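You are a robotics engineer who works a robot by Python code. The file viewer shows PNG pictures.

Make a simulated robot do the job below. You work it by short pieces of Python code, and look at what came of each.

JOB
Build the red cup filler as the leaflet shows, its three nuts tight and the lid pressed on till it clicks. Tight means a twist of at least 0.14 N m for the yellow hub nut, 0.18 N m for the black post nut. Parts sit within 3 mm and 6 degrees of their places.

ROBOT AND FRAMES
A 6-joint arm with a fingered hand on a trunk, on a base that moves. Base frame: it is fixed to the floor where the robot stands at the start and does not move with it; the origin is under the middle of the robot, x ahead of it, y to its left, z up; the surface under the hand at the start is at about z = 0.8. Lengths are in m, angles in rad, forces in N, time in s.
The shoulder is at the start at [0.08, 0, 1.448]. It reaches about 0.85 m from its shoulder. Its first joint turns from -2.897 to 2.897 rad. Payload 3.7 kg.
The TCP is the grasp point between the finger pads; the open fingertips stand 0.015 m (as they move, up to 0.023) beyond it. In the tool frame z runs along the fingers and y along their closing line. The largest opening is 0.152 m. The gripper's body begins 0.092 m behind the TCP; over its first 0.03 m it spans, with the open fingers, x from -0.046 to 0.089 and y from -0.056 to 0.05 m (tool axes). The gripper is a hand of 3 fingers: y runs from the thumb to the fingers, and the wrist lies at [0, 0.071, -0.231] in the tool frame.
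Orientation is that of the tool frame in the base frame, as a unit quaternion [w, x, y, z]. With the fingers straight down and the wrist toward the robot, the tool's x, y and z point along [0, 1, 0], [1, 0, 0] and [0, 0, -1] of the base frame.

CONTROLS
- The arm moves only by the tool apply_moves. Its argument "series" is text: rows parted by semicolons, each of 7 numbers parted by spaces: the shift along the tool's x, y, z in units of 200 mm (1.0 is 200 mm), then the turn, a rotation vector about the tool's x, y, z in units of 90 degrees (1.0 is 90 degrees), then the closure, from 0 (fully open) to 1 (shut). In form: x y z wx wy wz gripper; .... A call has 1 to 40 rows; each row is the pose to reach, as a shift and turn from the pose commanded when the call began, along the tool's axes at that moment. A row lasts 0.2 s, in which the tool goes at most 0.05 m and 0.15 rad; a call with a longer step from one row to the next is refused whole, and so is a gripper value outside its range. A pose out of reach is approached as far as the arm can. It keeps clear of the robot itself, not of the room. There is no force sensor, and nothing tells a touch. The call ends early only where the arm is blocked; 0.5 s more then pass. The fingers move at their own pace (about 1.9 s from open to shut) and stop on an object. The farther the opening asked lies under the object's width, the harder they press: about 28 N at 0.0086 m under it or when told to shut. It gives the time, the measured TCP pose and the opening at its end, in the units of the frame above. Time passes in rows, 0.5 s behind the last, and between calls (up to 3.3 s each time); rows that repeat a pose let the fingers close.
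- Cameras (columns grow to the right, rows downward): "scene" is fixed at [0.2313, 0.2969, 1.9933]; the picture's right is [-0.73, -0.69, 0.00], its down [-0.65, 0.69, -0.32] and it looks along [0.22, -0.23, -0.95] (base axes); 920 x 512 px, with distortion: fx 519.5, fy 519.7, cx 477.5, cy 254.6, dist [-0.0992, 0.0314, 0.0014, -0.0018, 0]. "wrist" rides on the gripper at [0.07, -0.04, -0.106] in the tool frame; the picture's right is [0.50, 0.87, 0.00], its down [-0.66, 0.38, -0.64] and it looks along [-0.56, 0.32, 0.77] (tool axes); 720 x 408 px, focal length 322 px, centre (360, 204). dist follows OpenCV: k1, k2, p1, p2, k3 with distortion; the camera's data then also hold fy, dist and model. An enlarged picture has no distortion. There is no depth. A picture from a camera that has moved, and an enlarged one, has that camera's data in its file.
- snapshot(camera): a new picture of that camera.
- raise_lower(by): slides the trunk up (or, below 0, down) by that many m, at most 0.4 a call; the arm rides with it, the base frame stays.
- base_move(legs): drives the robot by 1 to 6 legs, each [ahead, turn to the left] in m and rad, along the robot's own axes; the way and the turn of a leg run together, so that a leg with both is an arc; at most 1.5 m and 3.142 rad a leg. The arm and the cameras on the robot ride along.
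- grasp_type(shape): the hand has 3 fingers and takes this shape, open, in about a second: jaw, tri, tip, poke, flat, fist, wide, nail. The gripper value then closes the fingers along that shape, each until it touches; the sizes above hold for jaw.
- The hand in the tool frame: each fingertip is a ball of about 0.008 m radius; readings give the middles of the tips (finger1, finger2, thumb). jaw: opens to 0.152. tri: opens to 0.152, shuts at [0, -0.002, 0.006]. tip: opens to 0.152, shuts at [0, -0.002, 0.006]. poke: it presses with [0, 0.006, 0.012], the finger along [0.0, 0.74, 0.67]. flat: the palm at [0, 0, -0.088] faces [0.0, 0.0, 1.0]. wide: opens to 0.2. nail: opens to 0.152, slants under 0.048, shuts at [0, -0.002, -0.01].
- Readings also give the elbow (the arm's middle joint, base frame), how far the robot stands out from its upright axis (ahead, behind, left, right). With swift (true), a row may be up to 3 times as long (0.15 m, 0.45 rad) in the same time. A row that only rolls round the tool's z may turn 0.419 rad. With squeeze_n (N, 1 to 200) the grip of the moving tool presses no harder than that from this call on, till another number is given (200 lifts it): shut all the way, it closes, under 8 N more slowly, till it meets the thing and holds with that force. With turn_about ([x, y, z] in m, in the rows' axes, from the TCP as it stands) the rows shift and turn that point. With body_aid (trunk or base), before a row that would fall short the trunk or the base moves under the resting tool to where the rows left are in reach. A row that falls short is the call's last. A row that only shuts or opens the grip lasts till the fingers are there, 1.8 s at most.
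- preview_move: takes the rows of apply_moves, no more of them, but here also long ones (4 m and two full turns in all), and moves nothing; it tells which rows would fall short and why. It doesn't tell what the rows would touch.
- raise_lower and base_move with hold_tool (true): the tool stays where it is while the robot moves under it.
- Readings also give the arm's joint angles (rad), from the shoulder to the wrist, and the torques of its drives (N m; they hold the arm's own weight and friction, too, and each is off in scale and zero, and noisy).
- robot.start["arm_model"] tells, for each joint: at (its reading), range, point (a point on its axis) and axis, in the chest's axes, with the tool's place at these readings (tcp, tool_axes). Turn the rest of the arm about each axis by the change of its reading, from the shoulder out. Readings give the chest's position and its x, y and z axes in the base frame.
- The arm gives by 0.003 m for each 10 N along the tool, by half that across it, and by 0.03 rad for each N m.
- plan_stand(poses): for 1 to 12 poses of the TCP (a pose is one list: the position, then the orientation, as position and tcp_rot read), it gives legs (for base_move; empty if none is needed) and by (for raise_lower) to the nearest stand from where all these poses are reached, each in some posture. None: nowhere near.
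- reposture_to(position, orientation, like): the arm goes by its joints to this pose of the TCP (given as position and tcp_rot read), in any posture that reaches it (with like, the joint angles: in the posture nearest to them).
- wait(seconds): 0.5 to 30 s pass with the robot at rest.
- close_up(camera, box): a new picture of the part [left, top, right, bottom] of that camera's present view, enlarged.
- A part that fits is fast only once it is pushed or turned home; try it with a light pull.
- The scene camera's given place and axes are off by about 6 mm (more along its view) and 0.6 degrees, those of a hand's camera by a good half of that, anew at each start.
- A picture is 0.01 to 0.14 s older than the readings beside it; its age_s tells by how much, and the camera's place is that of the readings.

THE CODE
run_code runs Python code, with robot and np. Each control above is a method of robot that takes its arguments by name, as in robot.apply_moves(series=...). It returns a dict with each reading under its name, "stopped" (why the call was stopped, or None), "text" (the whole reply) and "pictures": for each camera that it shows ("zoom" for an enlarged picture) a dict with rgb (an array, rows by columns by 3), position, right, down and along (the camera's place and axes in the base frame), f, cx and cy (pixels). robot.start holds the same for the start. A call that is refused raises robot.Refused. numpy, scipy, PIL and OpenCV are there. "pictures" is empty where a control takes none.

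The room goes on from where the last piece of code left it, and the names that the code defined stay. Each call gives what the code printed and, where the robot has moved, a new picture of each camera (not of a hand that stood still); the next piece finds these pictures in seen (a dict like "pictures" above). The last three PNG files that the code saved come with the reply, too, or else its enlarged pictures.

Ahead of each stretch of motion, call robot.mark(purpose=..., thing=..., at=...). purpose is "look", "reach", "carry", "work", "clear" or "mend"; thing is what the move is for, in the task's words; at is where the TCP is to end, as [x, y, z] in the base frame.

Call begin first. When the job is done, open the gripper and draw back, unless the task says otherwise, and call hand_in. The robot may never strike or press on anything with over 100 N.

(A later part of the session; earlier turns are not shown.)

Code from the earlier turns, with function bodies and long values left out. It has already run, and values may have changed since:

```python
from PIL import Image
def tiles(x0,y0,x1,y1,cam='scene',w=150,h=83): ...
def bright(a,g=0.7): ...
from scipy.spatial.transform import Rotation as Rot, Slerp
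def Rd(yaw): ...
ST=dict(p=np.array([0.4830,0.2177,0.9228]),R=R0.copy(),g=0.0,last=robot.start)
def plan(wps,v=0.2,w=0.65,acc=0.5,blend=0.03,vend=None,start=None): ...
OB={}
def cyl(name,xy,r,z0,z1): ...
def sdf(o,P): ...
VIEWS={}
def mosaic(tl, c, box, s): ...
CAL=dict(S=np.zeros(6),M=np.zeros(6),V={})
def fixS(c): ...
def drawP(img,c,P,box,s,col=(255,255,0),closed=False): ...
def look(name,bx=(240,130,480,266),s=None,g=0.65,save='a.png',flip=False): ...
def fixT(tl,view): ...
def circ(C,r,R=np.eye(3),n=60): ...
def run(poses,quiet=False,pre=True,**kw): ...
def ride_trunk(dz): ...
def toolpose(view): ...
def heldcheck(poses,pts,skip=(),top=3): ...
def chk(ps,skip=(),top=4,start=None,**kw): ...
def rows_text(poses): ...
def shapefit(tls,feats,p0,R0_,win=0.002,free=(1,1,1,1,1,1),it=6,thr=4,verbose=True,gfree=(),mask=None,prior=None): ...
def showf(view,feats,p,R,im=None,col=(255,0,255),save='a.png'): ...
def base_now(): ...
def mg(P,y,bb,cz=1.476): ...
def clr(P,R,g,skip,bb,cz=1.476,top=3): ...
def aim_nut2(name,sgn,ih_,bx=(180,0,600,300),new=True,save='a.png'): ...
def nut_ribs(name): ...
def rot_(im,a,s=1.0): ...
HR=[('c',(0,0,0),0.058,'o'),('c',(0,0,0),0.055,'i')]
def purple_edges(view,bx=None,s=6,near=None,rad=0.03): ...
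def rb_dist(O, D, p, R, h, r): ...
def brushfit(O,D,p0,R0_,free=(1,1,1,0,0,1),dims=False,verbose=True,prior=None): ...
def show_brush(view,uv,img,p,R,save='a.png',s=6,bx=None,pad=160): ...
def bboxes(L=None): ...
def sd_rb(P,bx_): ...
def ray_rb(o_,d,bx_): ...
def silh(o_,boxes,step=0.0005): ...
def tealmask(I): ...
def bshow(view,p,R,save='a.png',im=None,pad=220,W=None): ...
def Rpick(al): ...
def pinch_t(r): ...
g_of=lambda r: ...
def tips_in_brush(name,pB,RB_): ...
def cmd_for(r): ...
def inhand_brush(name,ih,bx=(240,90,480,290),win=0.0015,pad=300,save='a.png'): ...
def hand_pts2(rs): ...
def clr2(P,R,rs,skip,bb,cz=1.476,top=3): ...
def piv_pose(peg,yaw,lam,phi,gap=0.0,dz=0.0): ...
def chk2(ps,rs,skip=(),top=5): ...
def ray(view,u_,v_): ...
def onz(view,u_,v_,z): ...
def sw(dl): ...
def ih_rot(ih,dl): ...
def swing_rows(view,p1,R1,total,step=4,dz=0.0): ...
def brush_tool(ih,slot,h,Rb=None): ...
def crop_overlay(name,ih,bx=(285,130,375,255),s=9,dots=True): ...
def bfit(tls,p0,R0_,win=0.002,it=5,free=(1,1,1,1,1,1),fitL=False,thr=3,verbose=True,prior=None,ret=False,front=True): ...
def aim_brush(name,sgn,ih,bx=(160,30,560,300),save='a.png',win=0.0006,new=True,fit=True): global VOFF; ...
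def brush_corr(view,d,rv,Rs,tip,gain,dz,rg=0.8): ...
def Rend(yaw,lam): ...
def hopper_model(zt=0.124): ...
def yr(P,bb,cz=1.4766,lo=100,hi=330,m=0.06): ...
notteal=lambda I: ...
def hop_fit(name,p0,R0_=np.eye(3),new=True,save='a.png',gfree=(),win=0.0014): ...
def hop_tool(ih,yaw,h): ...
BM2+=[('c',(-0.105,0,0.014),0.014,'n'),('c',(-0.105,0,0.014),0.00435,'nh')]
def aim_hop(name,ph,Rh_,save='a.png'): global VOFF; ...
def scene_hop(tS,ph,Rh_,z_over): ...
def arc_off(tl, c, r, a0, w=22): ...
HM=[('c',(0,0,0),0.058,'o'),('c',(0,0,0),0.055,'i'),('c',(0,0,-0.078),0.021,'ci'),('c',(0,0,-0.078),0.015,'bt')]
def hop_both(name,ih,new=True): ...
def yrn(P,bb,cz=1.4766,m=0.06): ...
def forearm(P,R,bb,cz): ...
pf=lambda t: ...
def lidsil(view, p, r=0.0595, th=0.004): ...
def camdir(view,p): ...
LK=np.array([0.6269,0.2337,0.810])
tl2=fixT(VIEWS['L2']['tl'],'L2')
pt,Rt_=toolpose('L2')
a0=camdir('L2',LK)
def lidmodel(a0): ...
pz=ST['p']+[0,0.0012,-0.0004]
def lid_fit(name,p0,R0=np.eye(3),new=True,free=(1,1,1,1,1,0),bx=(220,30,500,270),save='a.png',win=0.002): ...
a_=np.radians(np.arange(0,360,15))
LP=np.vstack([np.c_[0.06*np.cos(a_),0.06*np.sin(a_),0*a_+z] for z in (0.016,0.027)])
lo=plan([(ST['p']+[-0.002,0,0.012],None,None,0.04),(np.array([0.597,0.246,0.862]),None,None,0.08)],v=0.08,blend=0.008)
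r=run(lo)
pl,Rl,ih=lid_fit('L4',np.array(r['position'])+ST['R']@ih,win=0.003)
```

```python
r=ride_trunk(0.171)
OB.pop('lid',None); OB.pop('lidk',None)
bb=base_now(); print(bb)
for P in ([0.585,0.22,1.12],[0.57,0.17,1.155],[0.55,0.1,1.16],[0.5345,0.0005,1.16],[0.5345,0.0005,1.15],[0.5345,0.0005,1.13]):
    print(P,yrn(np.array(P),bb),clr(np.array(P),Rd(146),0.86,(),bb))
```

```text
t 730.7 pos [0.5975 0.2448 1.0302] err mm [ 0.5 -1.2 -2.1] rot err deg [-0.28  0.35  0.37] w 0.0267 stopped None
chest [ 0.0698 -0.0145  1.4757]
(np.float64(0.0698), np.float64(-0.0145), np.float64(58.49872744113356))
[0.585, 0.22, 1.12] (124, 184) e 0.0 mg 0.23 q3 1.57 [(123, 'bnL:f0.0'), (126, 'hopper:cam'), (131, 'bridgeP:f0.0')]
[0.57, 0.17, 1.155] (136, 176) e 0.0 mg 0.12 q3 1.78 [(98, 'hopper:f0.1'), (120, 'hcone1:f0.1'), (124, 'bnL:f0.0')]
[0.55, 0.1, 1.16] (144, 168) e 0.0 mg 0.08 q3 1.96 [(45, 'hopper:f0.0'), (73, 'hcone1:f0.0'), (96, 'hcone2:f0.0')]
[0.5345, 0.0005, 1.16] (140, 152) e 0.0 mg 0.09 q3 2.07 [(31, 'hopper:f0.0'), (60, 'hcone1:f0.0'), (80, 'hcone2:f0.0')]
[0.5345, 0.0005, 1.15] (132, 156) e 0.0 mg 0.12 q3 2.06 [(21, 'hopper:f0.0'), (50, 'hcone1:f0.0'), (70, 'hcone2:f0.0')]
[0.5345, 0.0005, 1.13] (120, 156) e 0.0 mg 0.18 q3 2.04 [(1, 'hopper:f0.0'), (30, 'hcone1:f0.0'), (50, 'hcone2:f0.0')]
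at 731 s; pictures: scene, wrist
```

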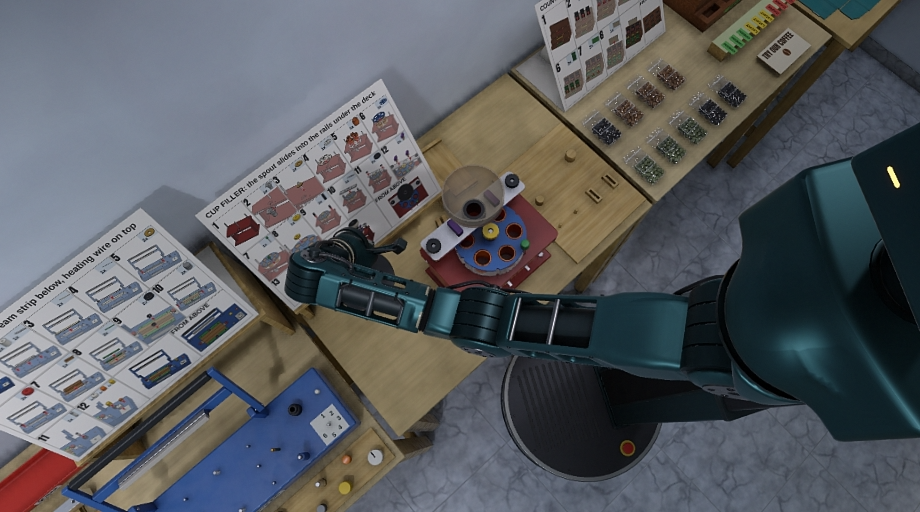

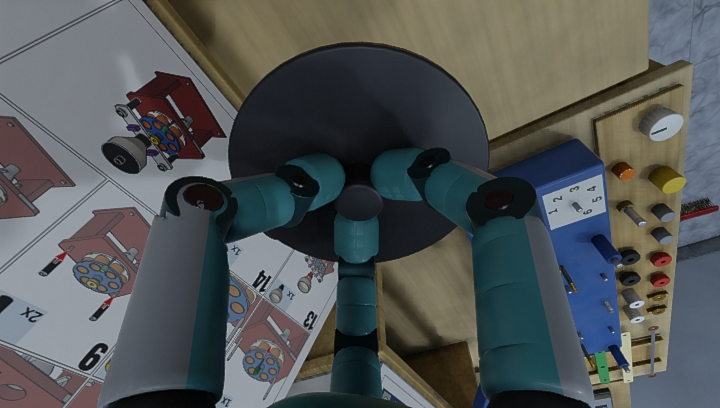

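```python
ax_t=toolpose('L4')[1].T@Rl[:,2]     # lid axis in tool
def Rlevel(yaw):
    R=Rd(yaw); return Rot.from_rotvec(np.cross(R@ax_t,[0,0,1])).as_matrix()@R
Rh=Rlevel(146); HP=np.array([0.5347,0.0012,1.118])
ph=np.r_[HP[:2]-(Rh@ih)[:2],1.158]; print(ph)
cy=plan([(np.array([0.59,0.232,1.11]),Rd(131),None,0.15),(np.array([0.572,0.175,1.158]),Rd(149),None,0.15),(np.array([0.548,0.08,1.159]),Rd(150),None,0.14),(ph,Rh,None,0.1)],v=0.15,blend=0.04,acc=0.35)
cyl('hopper',HP[:2],0.0585,1.089,1.1186)
chk(cy,top=4); heldcheck(cy,LP-[0,0,0.002]); print(len(cy))
print(robot.preview_move(series=rows_text(cy))['text'])
```

```text
[0.5361 0.0003 1.158 ]
rows 45 ik err 0.0000 margin 0.09 end q [ 1.06  0.5   2.05 -0.37 -1.92 -2.83] max dq 0.06
clear: hopper 30mm(f2.0,row 44), hcone1 59mm(f2.0,row 44), hcone2 79mm(f2.0,row 44), bridgeP 102mm(f2.2,row 0)
held: hopper 14mm(row 14), hcone1 43mm(row 12), hcone2 63mm(row 12)
15
every row is in reach
fingertips at the last pose, as now bent (base frame): [[0.524, -0.008, 1.154], [0.54, 0.017, 1.154], [0.551, -0.009, 1.155]]
at 731 s; pictures: scene, wrist
```

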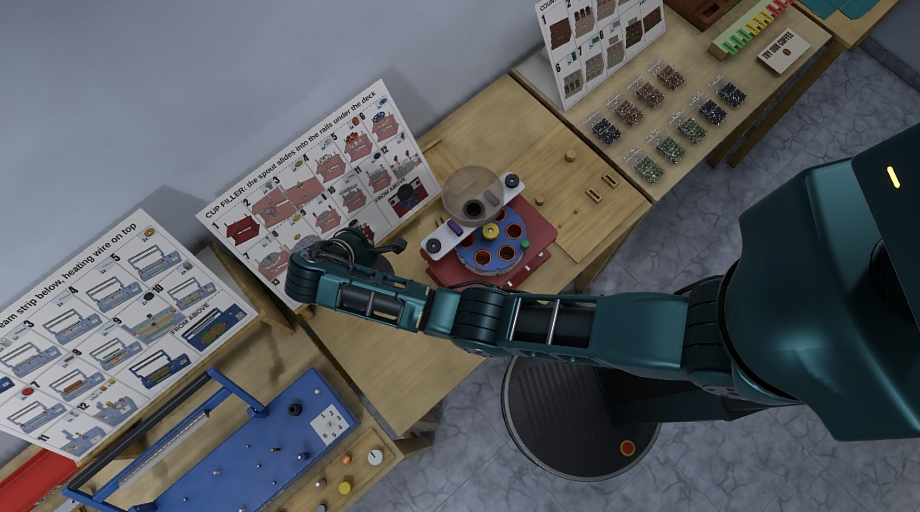

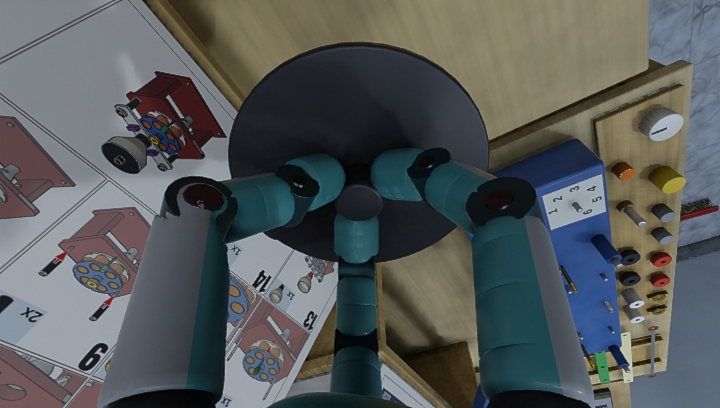

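```python
r=run(cy); r_hov=r
pl,Rl,ih=lid_fit('L5',np.array(r['position'])+ST['R']@ih,win=0.003,bx=(220,0,500,270))
tlS=tiles(400,130,570,296); 
c=seen['scene'] if 'scene' in seen else None
rr=robot.close_up(camera='scene',box=[400,150,560,240]); Image.fromarray(bright(rr['pictures']['zoom']['rgb'],0.7)).save('b.png')
```

```text
t 734.2 pos [0.5373 0.     1.1578] err mm [ 1.2 -0.3 -0.2] rot err deg [-0.17  0.24  0.46] w 0.0272 stopped None
L5 mount [ 0.0707 -0.0414 -0.1065]
edges 41 inl 1.00 p [0.5366 0.0002 1.1436] tilt [1.48 1.35] ang 0.16 {}
in hand [-0.1   1.42 15.53] axis in tool [-1.23  0.07] tilt [1.48 1.35]
at 734 s; pictures: scene, wrist, a.png, b.png
```

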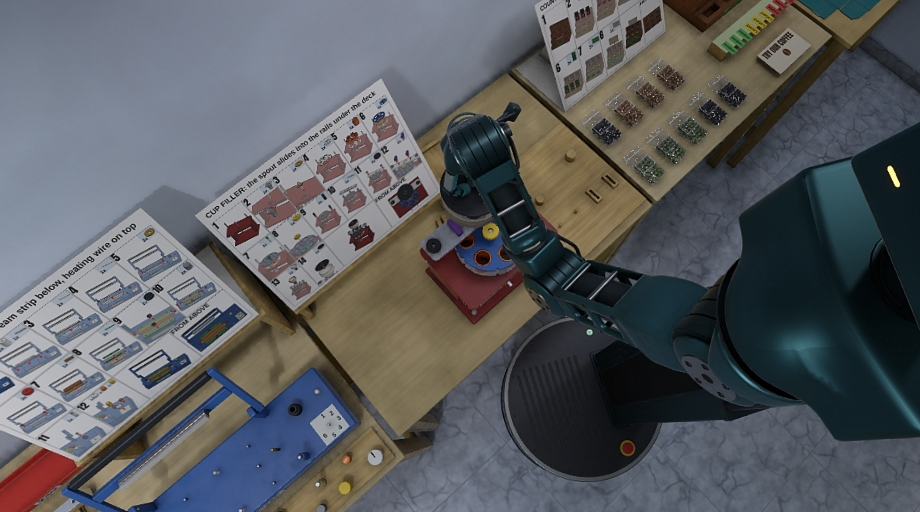

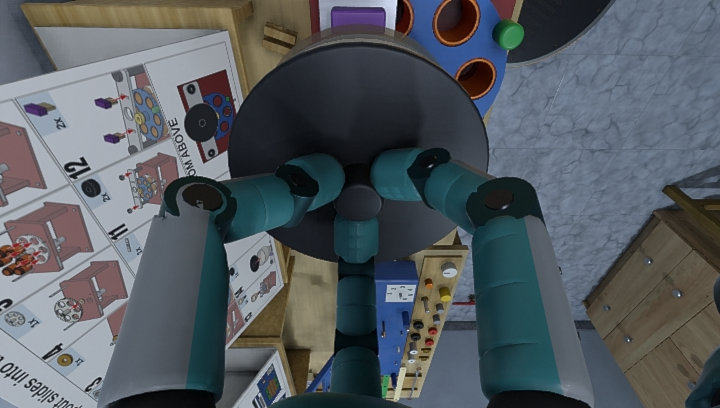

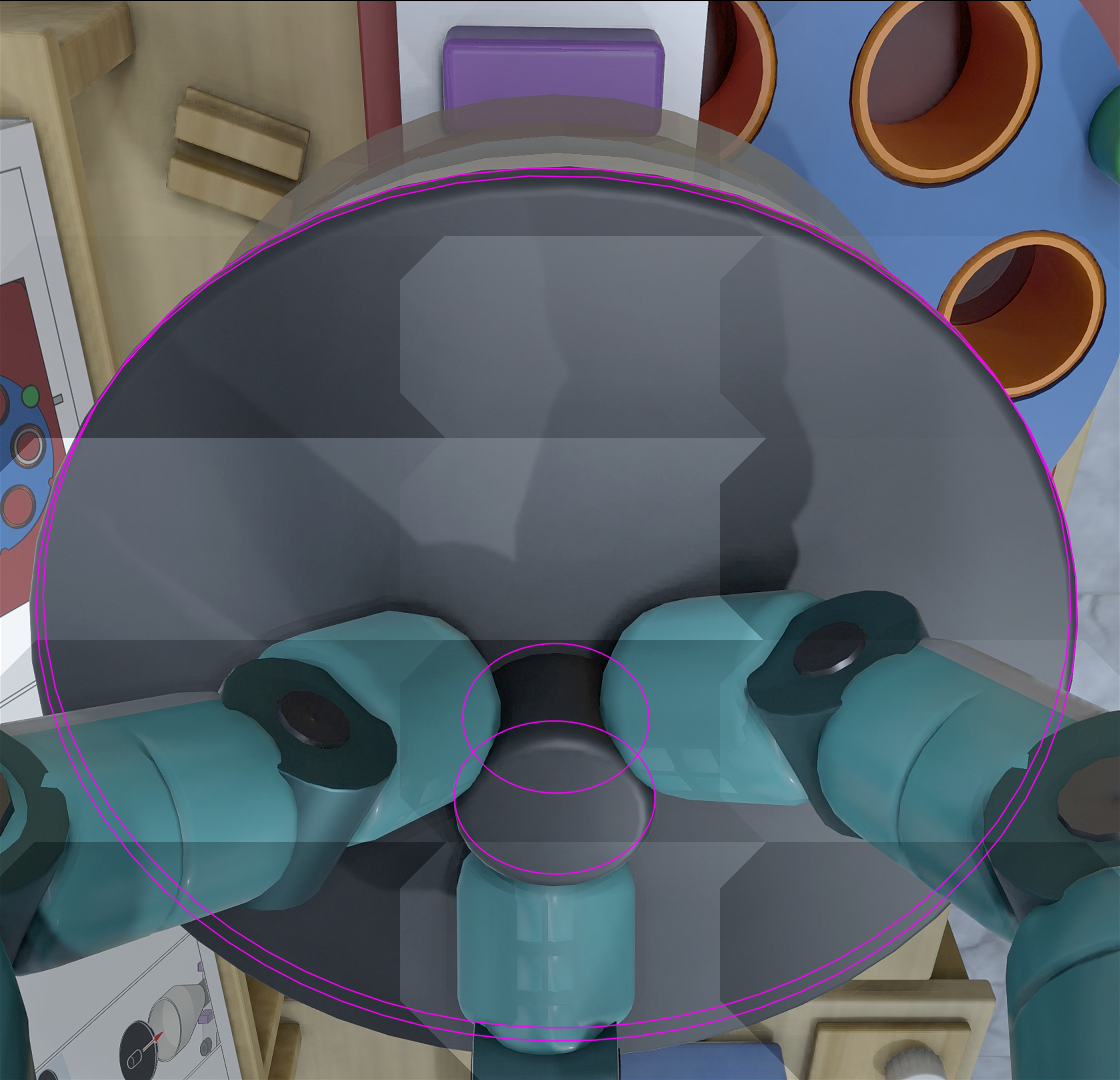

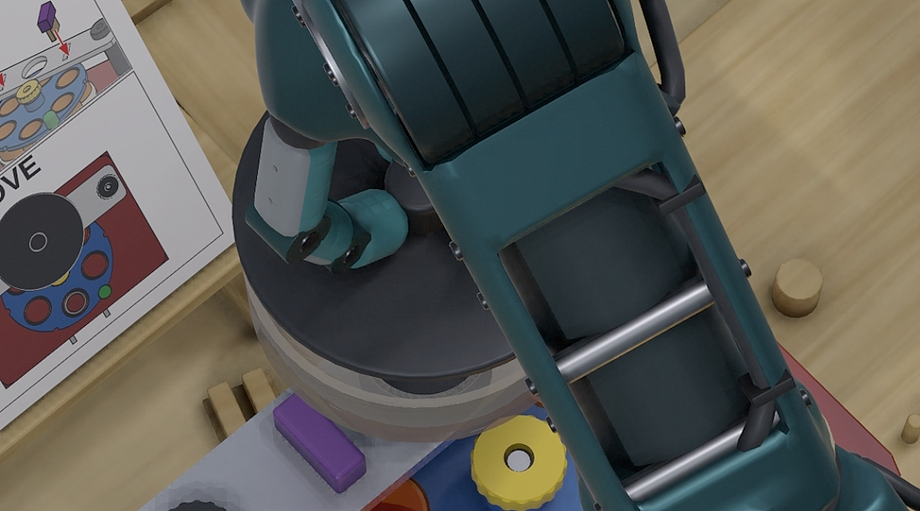

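```python
print(HR,HM)
def nt2(I):
    # reject only the strongly teal finger colour
    return ~(((I[...,1]-I[...,0])>22)&((I[...,2]-I[...,0])>22)&(np.abs(I[...,2]-I[...,1])<30)).any(1)
def lid_fit(name,p0,R0=np.eye(3),new=True,free=(1,1,1,1,1,0),bx=(220,0,500,270),save='a.png',win=0.002):
    if new: look(name,bx=bx,s=4,save=None); CAL['V'][name]=np.zeros(6)
    tl=fixT(VIEWS[name]['tl'],name); pt,Rt_=toolpose(name); a0=camdir(name,p0)
    M=lidmodel(a0)+[('c',(0,0,0.0145),0.011,'kt',np.arange(a0+180-50,a0+180+50,3))]
    pl,Rl=shapefit([tl],M,p0,R0,win=win,free=free,it=7,mask=nt2,thr=1.5)
    ih=Rt_.T@(pl-pt); print('in hand',(ih*1000).round(2),'axis in tool',np.degrees((Rt_.T@Rl[:,2])[:2]).round(2),'tilt',np.degrees(Rl[:2,2]).round(2))
    if save: showf(name,M,pl,Rl,save=save)
    return pl,Rl,ih
IH=np.array([-0.03,1.55,13.84])/1000
def lid_guess(name):
    pt,Rt_=toolpose(name); return pt+Rt_@IH, Rot.from_rotvec(np.cross([0,0,1],Rt_@ax_t)).as_matrix()
p4,R4=lid_guess('L4'); lid_fit('L4',p4,R4,new=False,save=None,win=0.001)
p5,R5=lid_guess('L5'); print(p5,np.degrees(R5[:2,2])); pl,Rl,ih=lid_fit('L5',p5,R5,new=False,win=0.001)
look('L5z',bx=(260,0,460,100),s=7,save=None); CAL['V']['L5z']=np.zeros(6)
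RIM=[('c',(0,0,0),0.058,'o'),('c',(0,0,0),0.055,'i')]
im=showf('L5z',RIM,np.r_[p5[:2],1.118],np.eye(3),save=None)
Image.fromarray(np.vstack([VIEWS['L5z']['img'][:600],im[:600]])).save('b.png')
```

```text
[('c', (0, 0, 0), 0.058, 'o'), ('c', (0, 0, 0), 0.055, 'i')] [('c', (0, 0, 0), 0.058, 'o'), ('c', (0, 0, 0), 0.055, 'i'), ('c', (0, 0, -0.078), 0.021, 'ci'), ('c', (0, 0, -0.078), 0.015, 'bt')]
edges 169 inl 0.89 p [0.5975 0.2464 0.8464] tilt [-0.17  0.8 ] ang 0.00 {}
in hand [-0.38  1.73 13.65] axis in tool [0.  0.7] tilt [-0.17  0.8 ]
[0.5365 0.0002 1.1453] [0.2373 0.1261]
edges 164 inl 0.88 p [0.5366 0.0001 1.1453] tilt [ 0.7  -0.03] ang 0.00 {}
in hand [-0.07  1.34 13.84] axis in tool [ 0.36 -0.05] tilt [ 0.7  -0.03]
L5z mount [ 0.0707 -0.0414 -0.1065]
at 734 s; pictures: a.png, b.png
```

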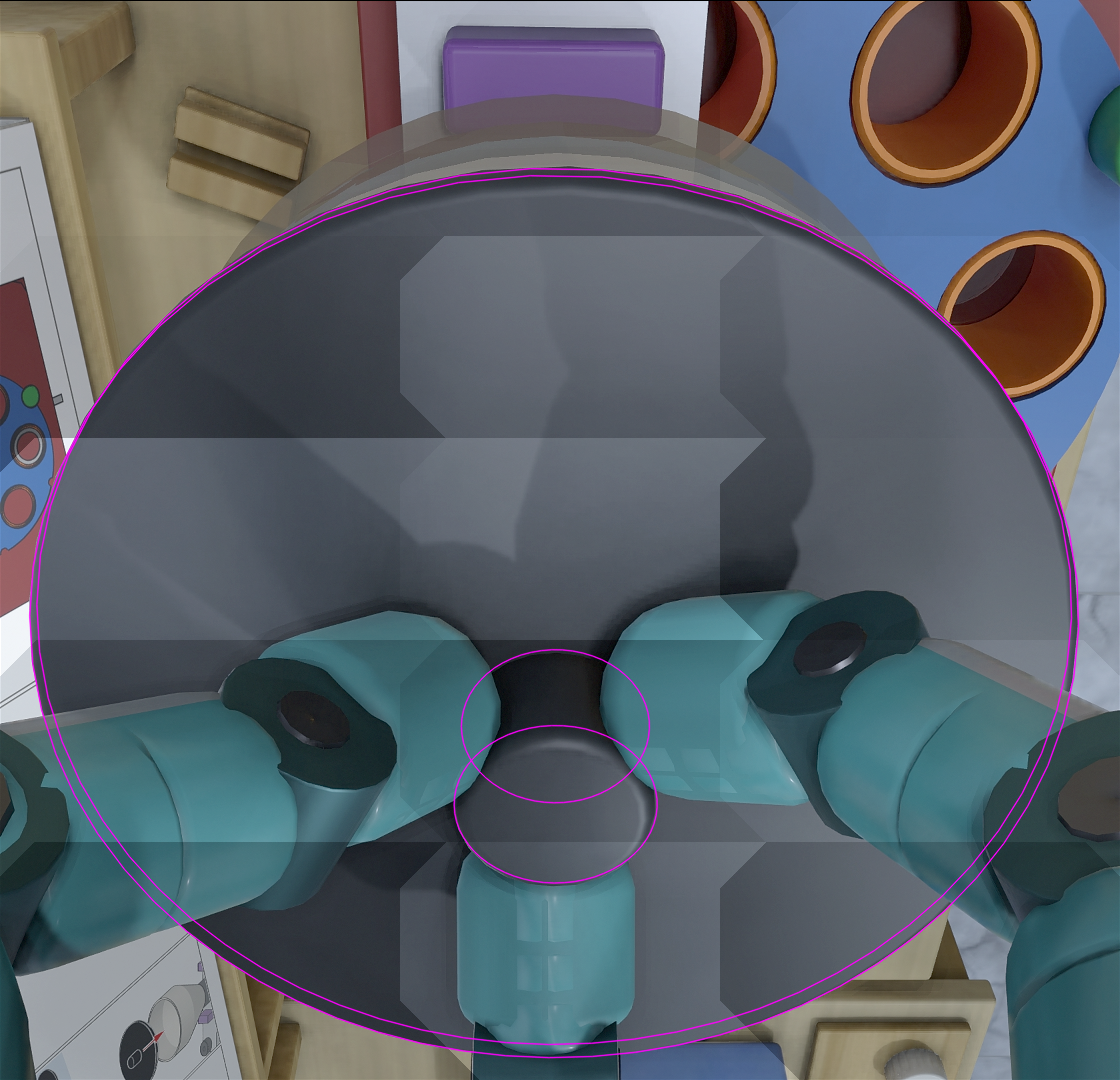

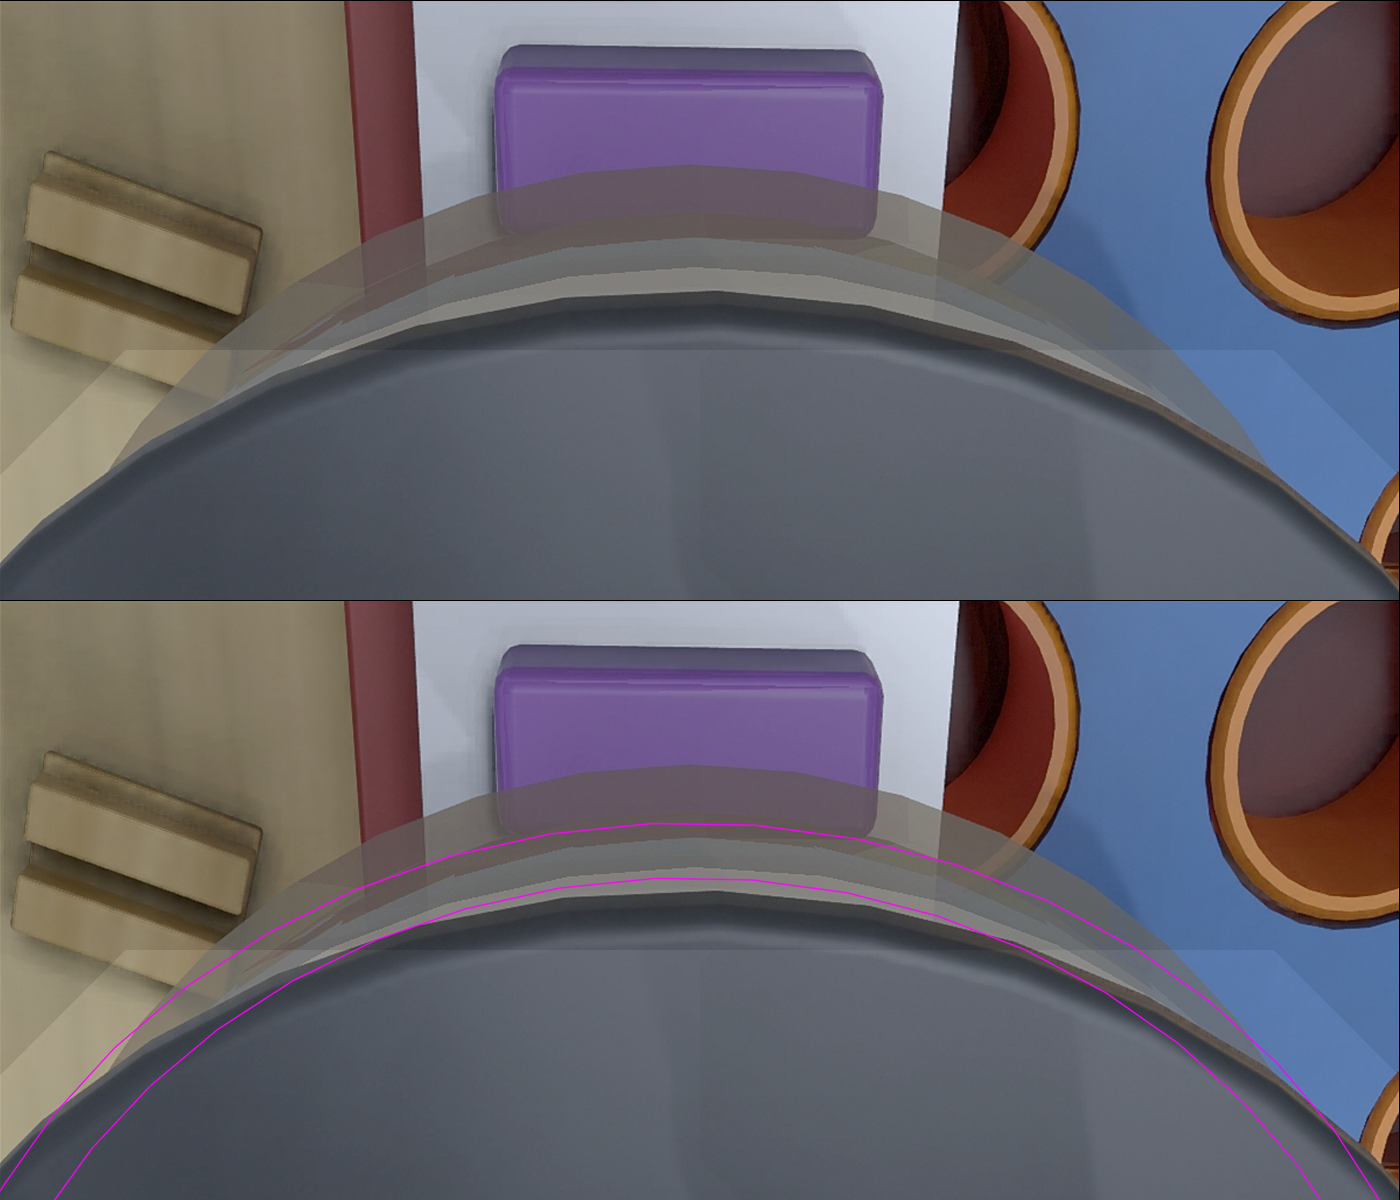

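```python
def rim_fit(name,p0,half=28,save='a.png',zlow=-0.029):
    tl=fixT(VIEWS[name]['tl'],name); a0=camdir(name,p0)
    M1=[('c',(0,0,0),0.058,'o',np.arange(a0-half,a0+half,0.7))]
    M2=[('c',(0,0,zlow),0.058,'l',np.arange(a0-half-14,a0+half+14,0.7))]
    p1,_=shapefit([tl],M1,p0,np.eye(3),win=0.0008,free=(1,1,0,0,0,0),it=5,thr=1.2)
    p2,_=shapefit([tl],M2,p1,np.eye(3),win=0.0015,free=(1,1,0,0,0,0),it=6,thr=1.2)
    im=showf(name,M1+M2,p1,np.eye(3),save=None); Image.fromarray(im).save(save); return p1,p2
p1,p2=rim_fit('L5z',np.array([0.5365,0.0026,1.118]))
tl=fixT(VIEWS['L5z']['tl'],'L5z')
print(BM2)
# scene
tS=tiles(420,165,520,235,'scene',100,56); cS=robot.snapshot(camera='scene')['pictures']['scene']
VIEWS['SL']=dict(c=cS,tl=tS,bx=(420,165,520,235),s=12); print(CAL['V'].keys().__contains__('S'))
```

```text
edges 80 inl 0.91 p [0.5361 0.0027 1.118 ] tilt [0. 0.] ang 0.00 {}
edges 121 inl 1.00 p [0.536  0.0025 1.118 ] tilt [0. 0.] ang 0.00 {}
[('l', (-0.11, -0.026, 0), (0.11, -0.026, 0), 'w'), ('l', (0.11, 0.026, 0), (-0.11, 0.026, 0), 'w'), ('l', (-0.122, 0.016, 0), (-0.122, -0.016, 0), 'e'), ('l', (0.122, -0.016, 0), (0.122, 0.016, 0), 'e'), ('c', (-0.105, 0, 0.014), 0.014, 'n'), ('c', (-0.105, 0, 0.014), 0.00435, 'nh')]
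False
at 734 s; pictures: a.png
```

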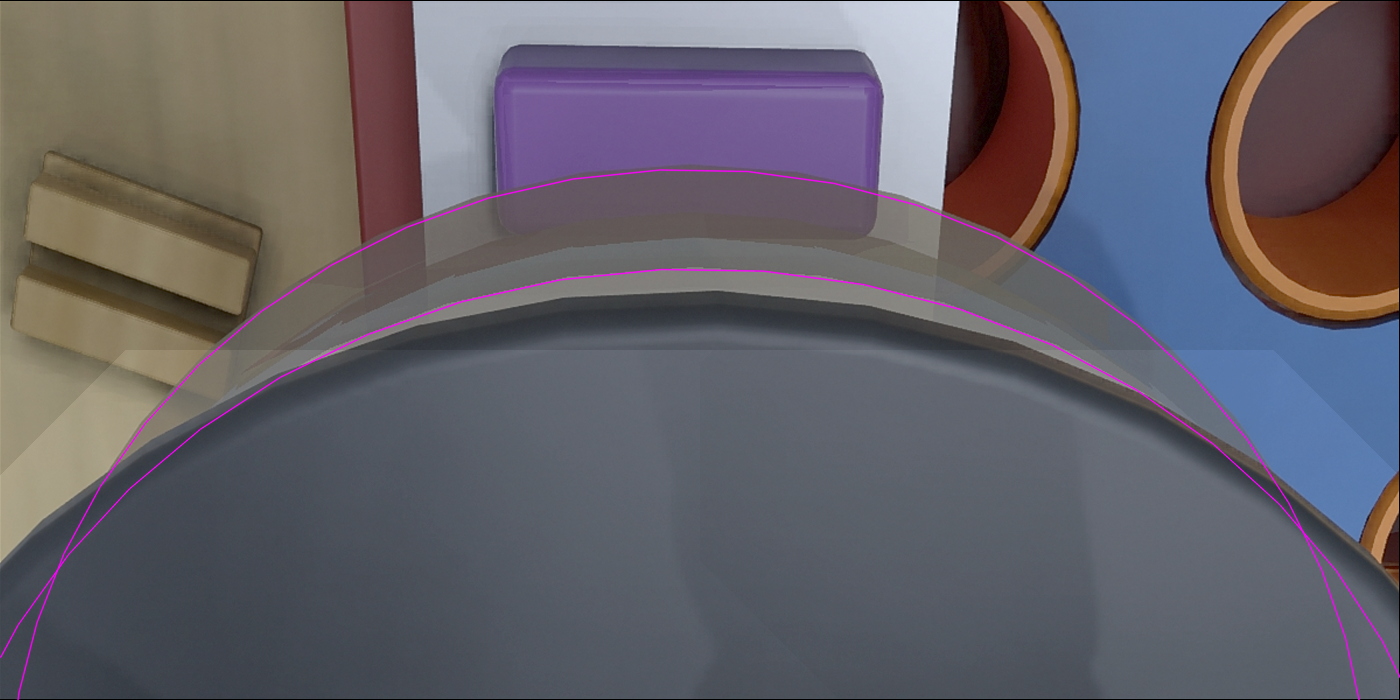

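```python
def scene_lid(pl0,save='b.png',rim=True):
    tS=fixT(tiles(420,160,520,240,'scene',100,56),'S'); o=tS[0]['position']; a0=np.degrees(np.arctan2(o[1]-pl0[1],o[0]-pl0[0]))
    Ml=[('c',(0,0,-0.003),0.0596,'n',np.arange(a0-75,a0+25,1.0)),('c',(0,0,-0.0005),0.0596,'s',np.arange(a0-125,a0-95,1.0))]
    p1,_=shapefit([tS],Ml,pl0,np.eye(3),win=0.002,free=(1,1,0,0,0,0),it=6,thr=3,mask=nt2)
    Mw=[('c',(0,0,-0.029),0.058,'l',np.arange(a0-75,a0+30,1.0))]
    p3,_=shapefit([tS],Mw,np.array([0.5355,0.0011,1.1182]),np.eye(3),win=0.0012,free=(1,1,0,0,0,0),it=6,thr=1.5,mask=nt2)
    p2=None
    if rim:
        Mr=[('c',(0,0,0),0.058,'o',np.arange(a0-60,a0+30,1.0)),('c',(0,0,0),0.055,'i',np.arange(a0-50,a0+30,1.0))]
        p2,_=shapefit([tS],Mr,np.array([0.5355,0.0011,1.1182]),np.eye(3),win=0.001,free=(1,1,0,0,0,0),it=6,thr=1.5,mask=nt2)
    cS=fixS(robot.snapshot(camera='scene')['pictures']['scene']); bx=(432,165,512,230); s=14
    img=bright(mosaic(tS,cS,bx,s),0.7); im=img.copy()
    drawP(im,cS,p1+circ(np.array([0,0,-0.003]),0.0596),bx,s,(255,0,255))
    for z,r_ in ((0,0.058),(-0.029,0.058)): drawP(im,cS,(p2 if rim else p3)+circ(np.array([0,0,z]),r_),bx,s,(0,255,255))
    Image.fromarray(im).save(save); Image.fromarray(img).save('c.png'); return p1,p2,p3
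s1,s2,s3=scene_lid(pl); print(((s1-s2)*1000).round(2),((s1-s3)*1000).round(2))
```

```text
edges 129 inl 1.00 p [0.5351 0.0003 1.1453] tilt [0. 0.] ang 0.00 {}
edges 105 inl 1.00 p [0.5353 0.0013 1.1182] tilt [0. 0.] ang 0.00 {}
edges 170 inl 1.00 p [0.5355 0.001  1.1182] tilt [0. 0.] ang 0.00 {}
[-0.41 -0.68 27.08] [-0.12 -0.97 27.08]
at 734 s; pictures: b.png, c.png
```

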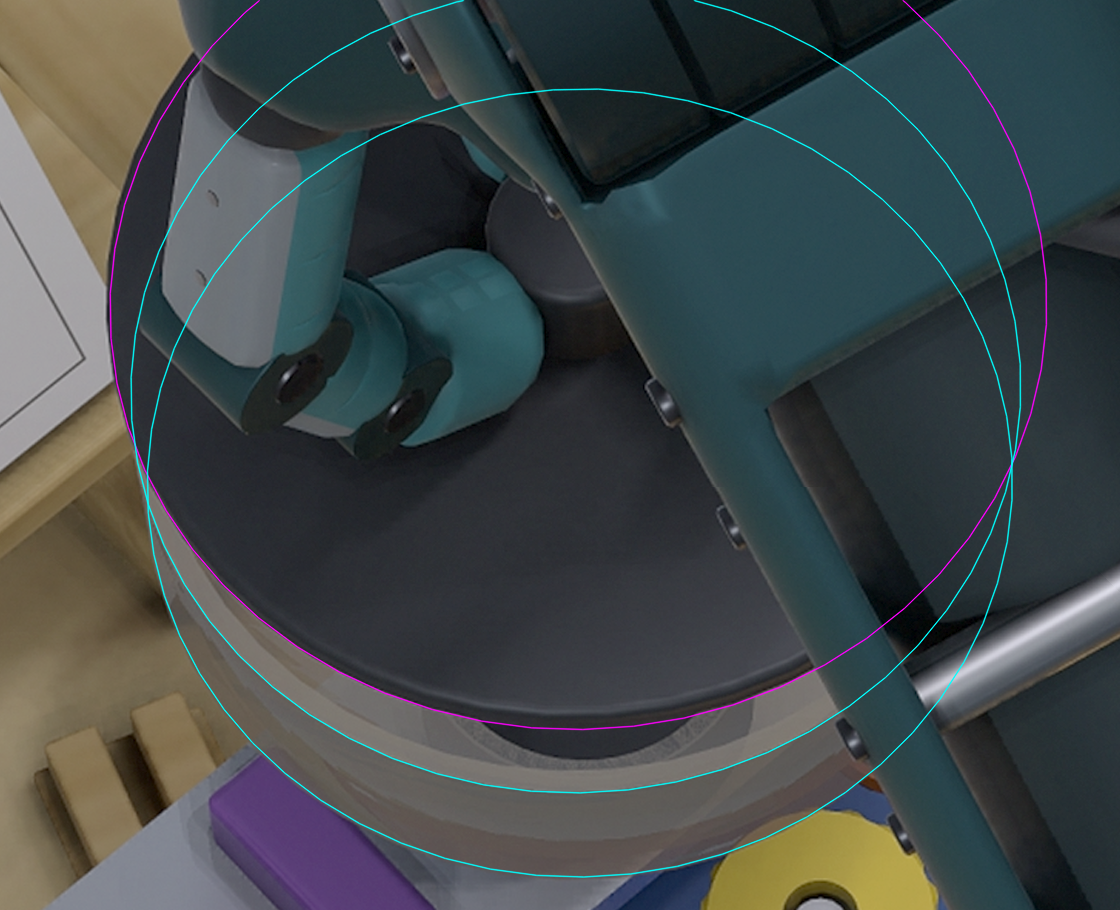

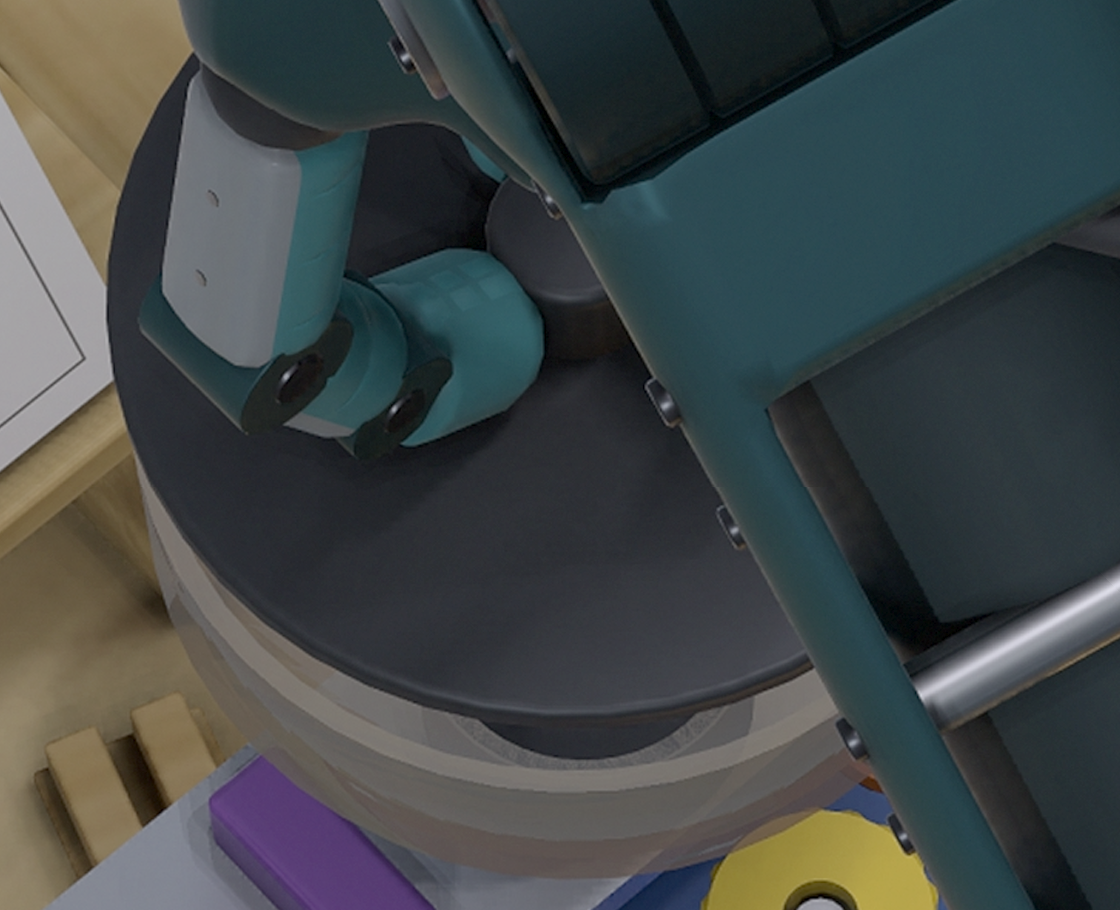

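```python
def lidmodel(a0):
    return [('c',(0,0,-0.0005),0.060,'far',np.arange(a0+180-110,a0+180+110,2)),('c',(0,0,-0.0035),0.060,'near',np.arange(a0-60,a0+60,2)),('c',(0,0,0),0.011,'kb',np.arange(a0-70,a0+70,3))]
pl,Rl,ih=lid_fit('L5',pl,Rl,new=False,win=0.001,save=None); IH=ih.copy(); ax_t=toolpose('L5')[1].T@Rl[:,2]
e=pl-p1; print(e*1000)
mv=plan([(ST['p']+np.r_[-0.8*e[:2],-0.012],None,None,0.03)],v=0.03)
r=run(mv); r_pre=r
def wall_fit(name,p0,half=30):
    tl=fixT(VIEWS[name]['tl'],name); a0=camdir(name,p0)
    M2=[('c',(0,0,-0.029),0.058,'l',np.arange(a0-half,a0+half,0.7))]
    p2,_=shapefit([tl],M2,p0,np.eye(3),win=0.0012,free=(1,1,0,0,0,0),it=6,thr=1.2); return p2,M2
look('L6',bx=(220,0,500,270),s=4,save=None); CAL['V']['L6']=np.zeros(6)
pg,Rg_=lid_guess('L6'); pl,Rl,ih=lid_fit('L6',pg,Rg_,new=False,win=0.001,save=None)
pw,M2=wall_fit('L6',p1); print('lid-hopper',((pl-pw)*1000).round(2))
im=showf('L6',M2,pw,np.eye(3),save=None); Image.fromarray(im[:500]).save('a.png')
```

```text
edges 174 inl 0.90 p [0.5367 0.0007 1.1447] tilt [0.73 0.24] ang -0.00 {}
in hand [-0.61  1.64 14.44] axis in tool [0.11 0.08] tilt [0.73 0.24]
[ 0.6109 -2.0043 26.6855]
t 735.3 pos [0.5384 0.0008 1.1447] err mm [ 2.8 -1.1 -1.3] rot err deg [-0.27  0.19  0.46] w 0.0266 stopped None
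L6 mount [ 0.0717 -0.041  -0.1041]
edges 156 inl 0.87 p [0.5373 0.001  1.1294] tilt [1.27 0.25] ang -0.00 {}
in hand [-0.52  1.68 14.4 ] axis in tool [-0.28 -0.51] tilt [1.27 0.25]
edges 83 inl 0.87 p [0.5349 0.0036 1.118 ] tilt [0. 0.] ang 0.00 {}
lid-hopper [ 2.45 -2.56 11.41]
at 735 s; pictures: scene, wrist, a.png
```

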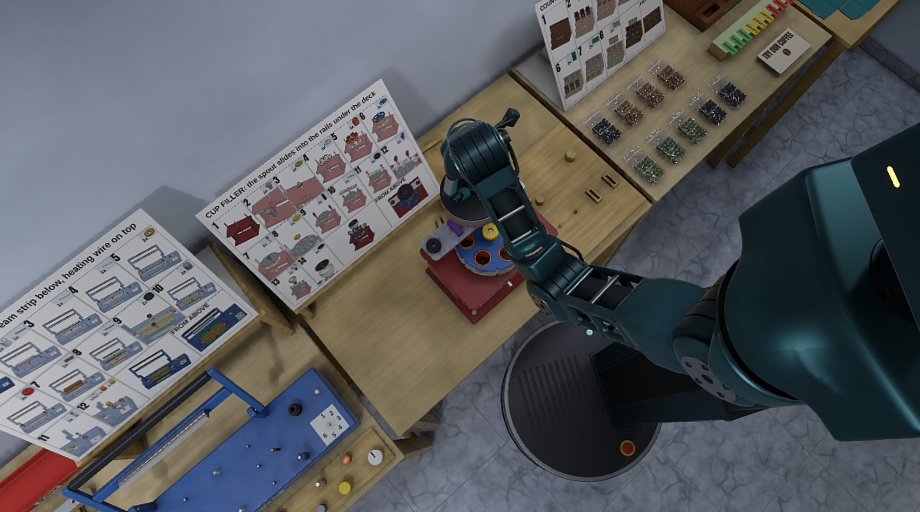

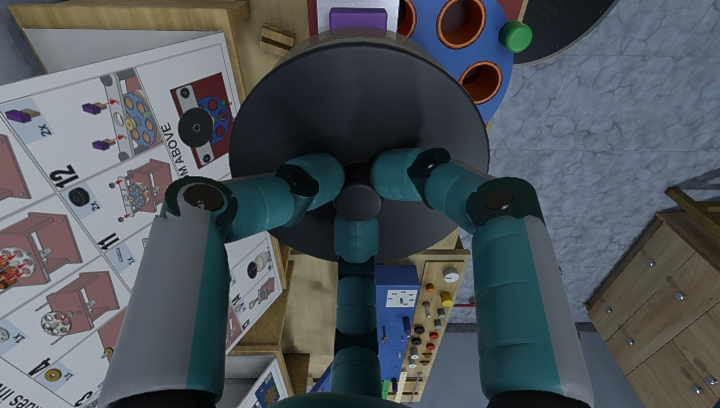

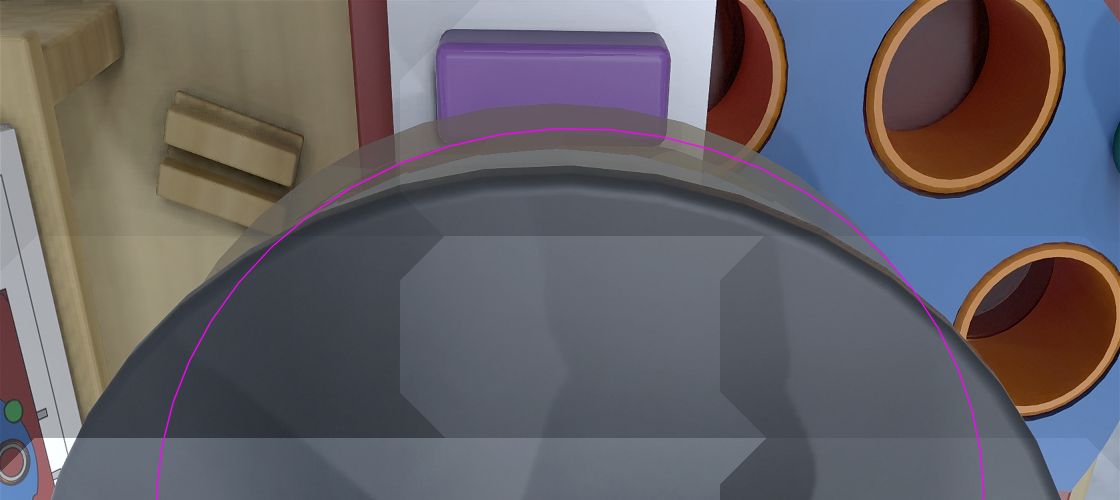

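```python
pw,M2=wall_fit('L6',np.array([0.5362,0.0012,1.118])); print('lid-hopper',((pl-pw)*1000).round(2))
im=showf('L6',M2,pw,np.eye(3),save=None); Image.fromarray(im[:500]).save('a.png')
def scene_lid(pl0,save='b.png',rim=False):
    tS=fixT(tiles(420,160,520,240,'scene',100,56),'S'); o=tS[0]['position']; a0=np.degrees(np.arctan2(o[1]-pl0[1],o[0]-pl0[0]))
    Ml=[('c',(0,0,-0.0038),0.0598,'n',np.arange(a0-75,a0+25,1.0)),('c',(0,0,-0.001),0.060,'s',np.arange(a0-125,a0-95,1.0))]
    p1,_=shapefit([tS],Ml,pl0,np.eye(3),win=0.002,free=(1,1,0,0,0,0),it=6,thr=3,mask=nt2)
    Mw=[('c',(0,0,-0.029),0.058,'l',np.arange(a0-75,a0+30,1.0))]
    p3,_=shapefit([tS],Mw,np.array([0.5355,0.0011,1.1182]),np.eye(3),win=0.0012,free=(1,1,0,0,0,0),it=6,thr=1.5,mask=nt2)
    cS=fixS(robot.snapshot(camera='scene')['pictures']['scene']); bx=(432,175,502,230); s=16
    img=bright(mosaic(tS,cS,bx,s),0.7); im=img.copy()
    drawP(im,cS,p1+circ(np.array([0,0,-0.0038]),0.0598),bx,s,(255,0,255))
    for z,r_ in ((0,0.058),(-0.029,0.058)): drawP(im,cS,p3+circ(np.array([0,0,z]),r_),bx,s,(0,255,255))
    Image.fromarray(im).save(save); Image.fromarray(img).save('c.png'); print('scene lid-hopper',((p1-p3)*1000).round(2)); return p1,p3
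s1,s3=scene_lid(np.r_[pl[:2],1.1305])
```

```text
edges 86 inl 0.99 p [0.537 0.001 1.118] tilt [0. 0.] ang 0.00 {}
lid-hopper [ 0.34  0.01 11.41]
edges 120 inl 0.88 p [0.5358 0.0011 1.1305] tilt [0. 0.] ang 0.00 {}
edges 105 inl 0.99 p [0.5352 0.0013 1.1182] tilt [0. 0.] ang 0.00 {}
scene lid-hopper [ 0.53 -0.16 12.3 ]
at 735 s; pictures: a.png, b.png, c.png
```

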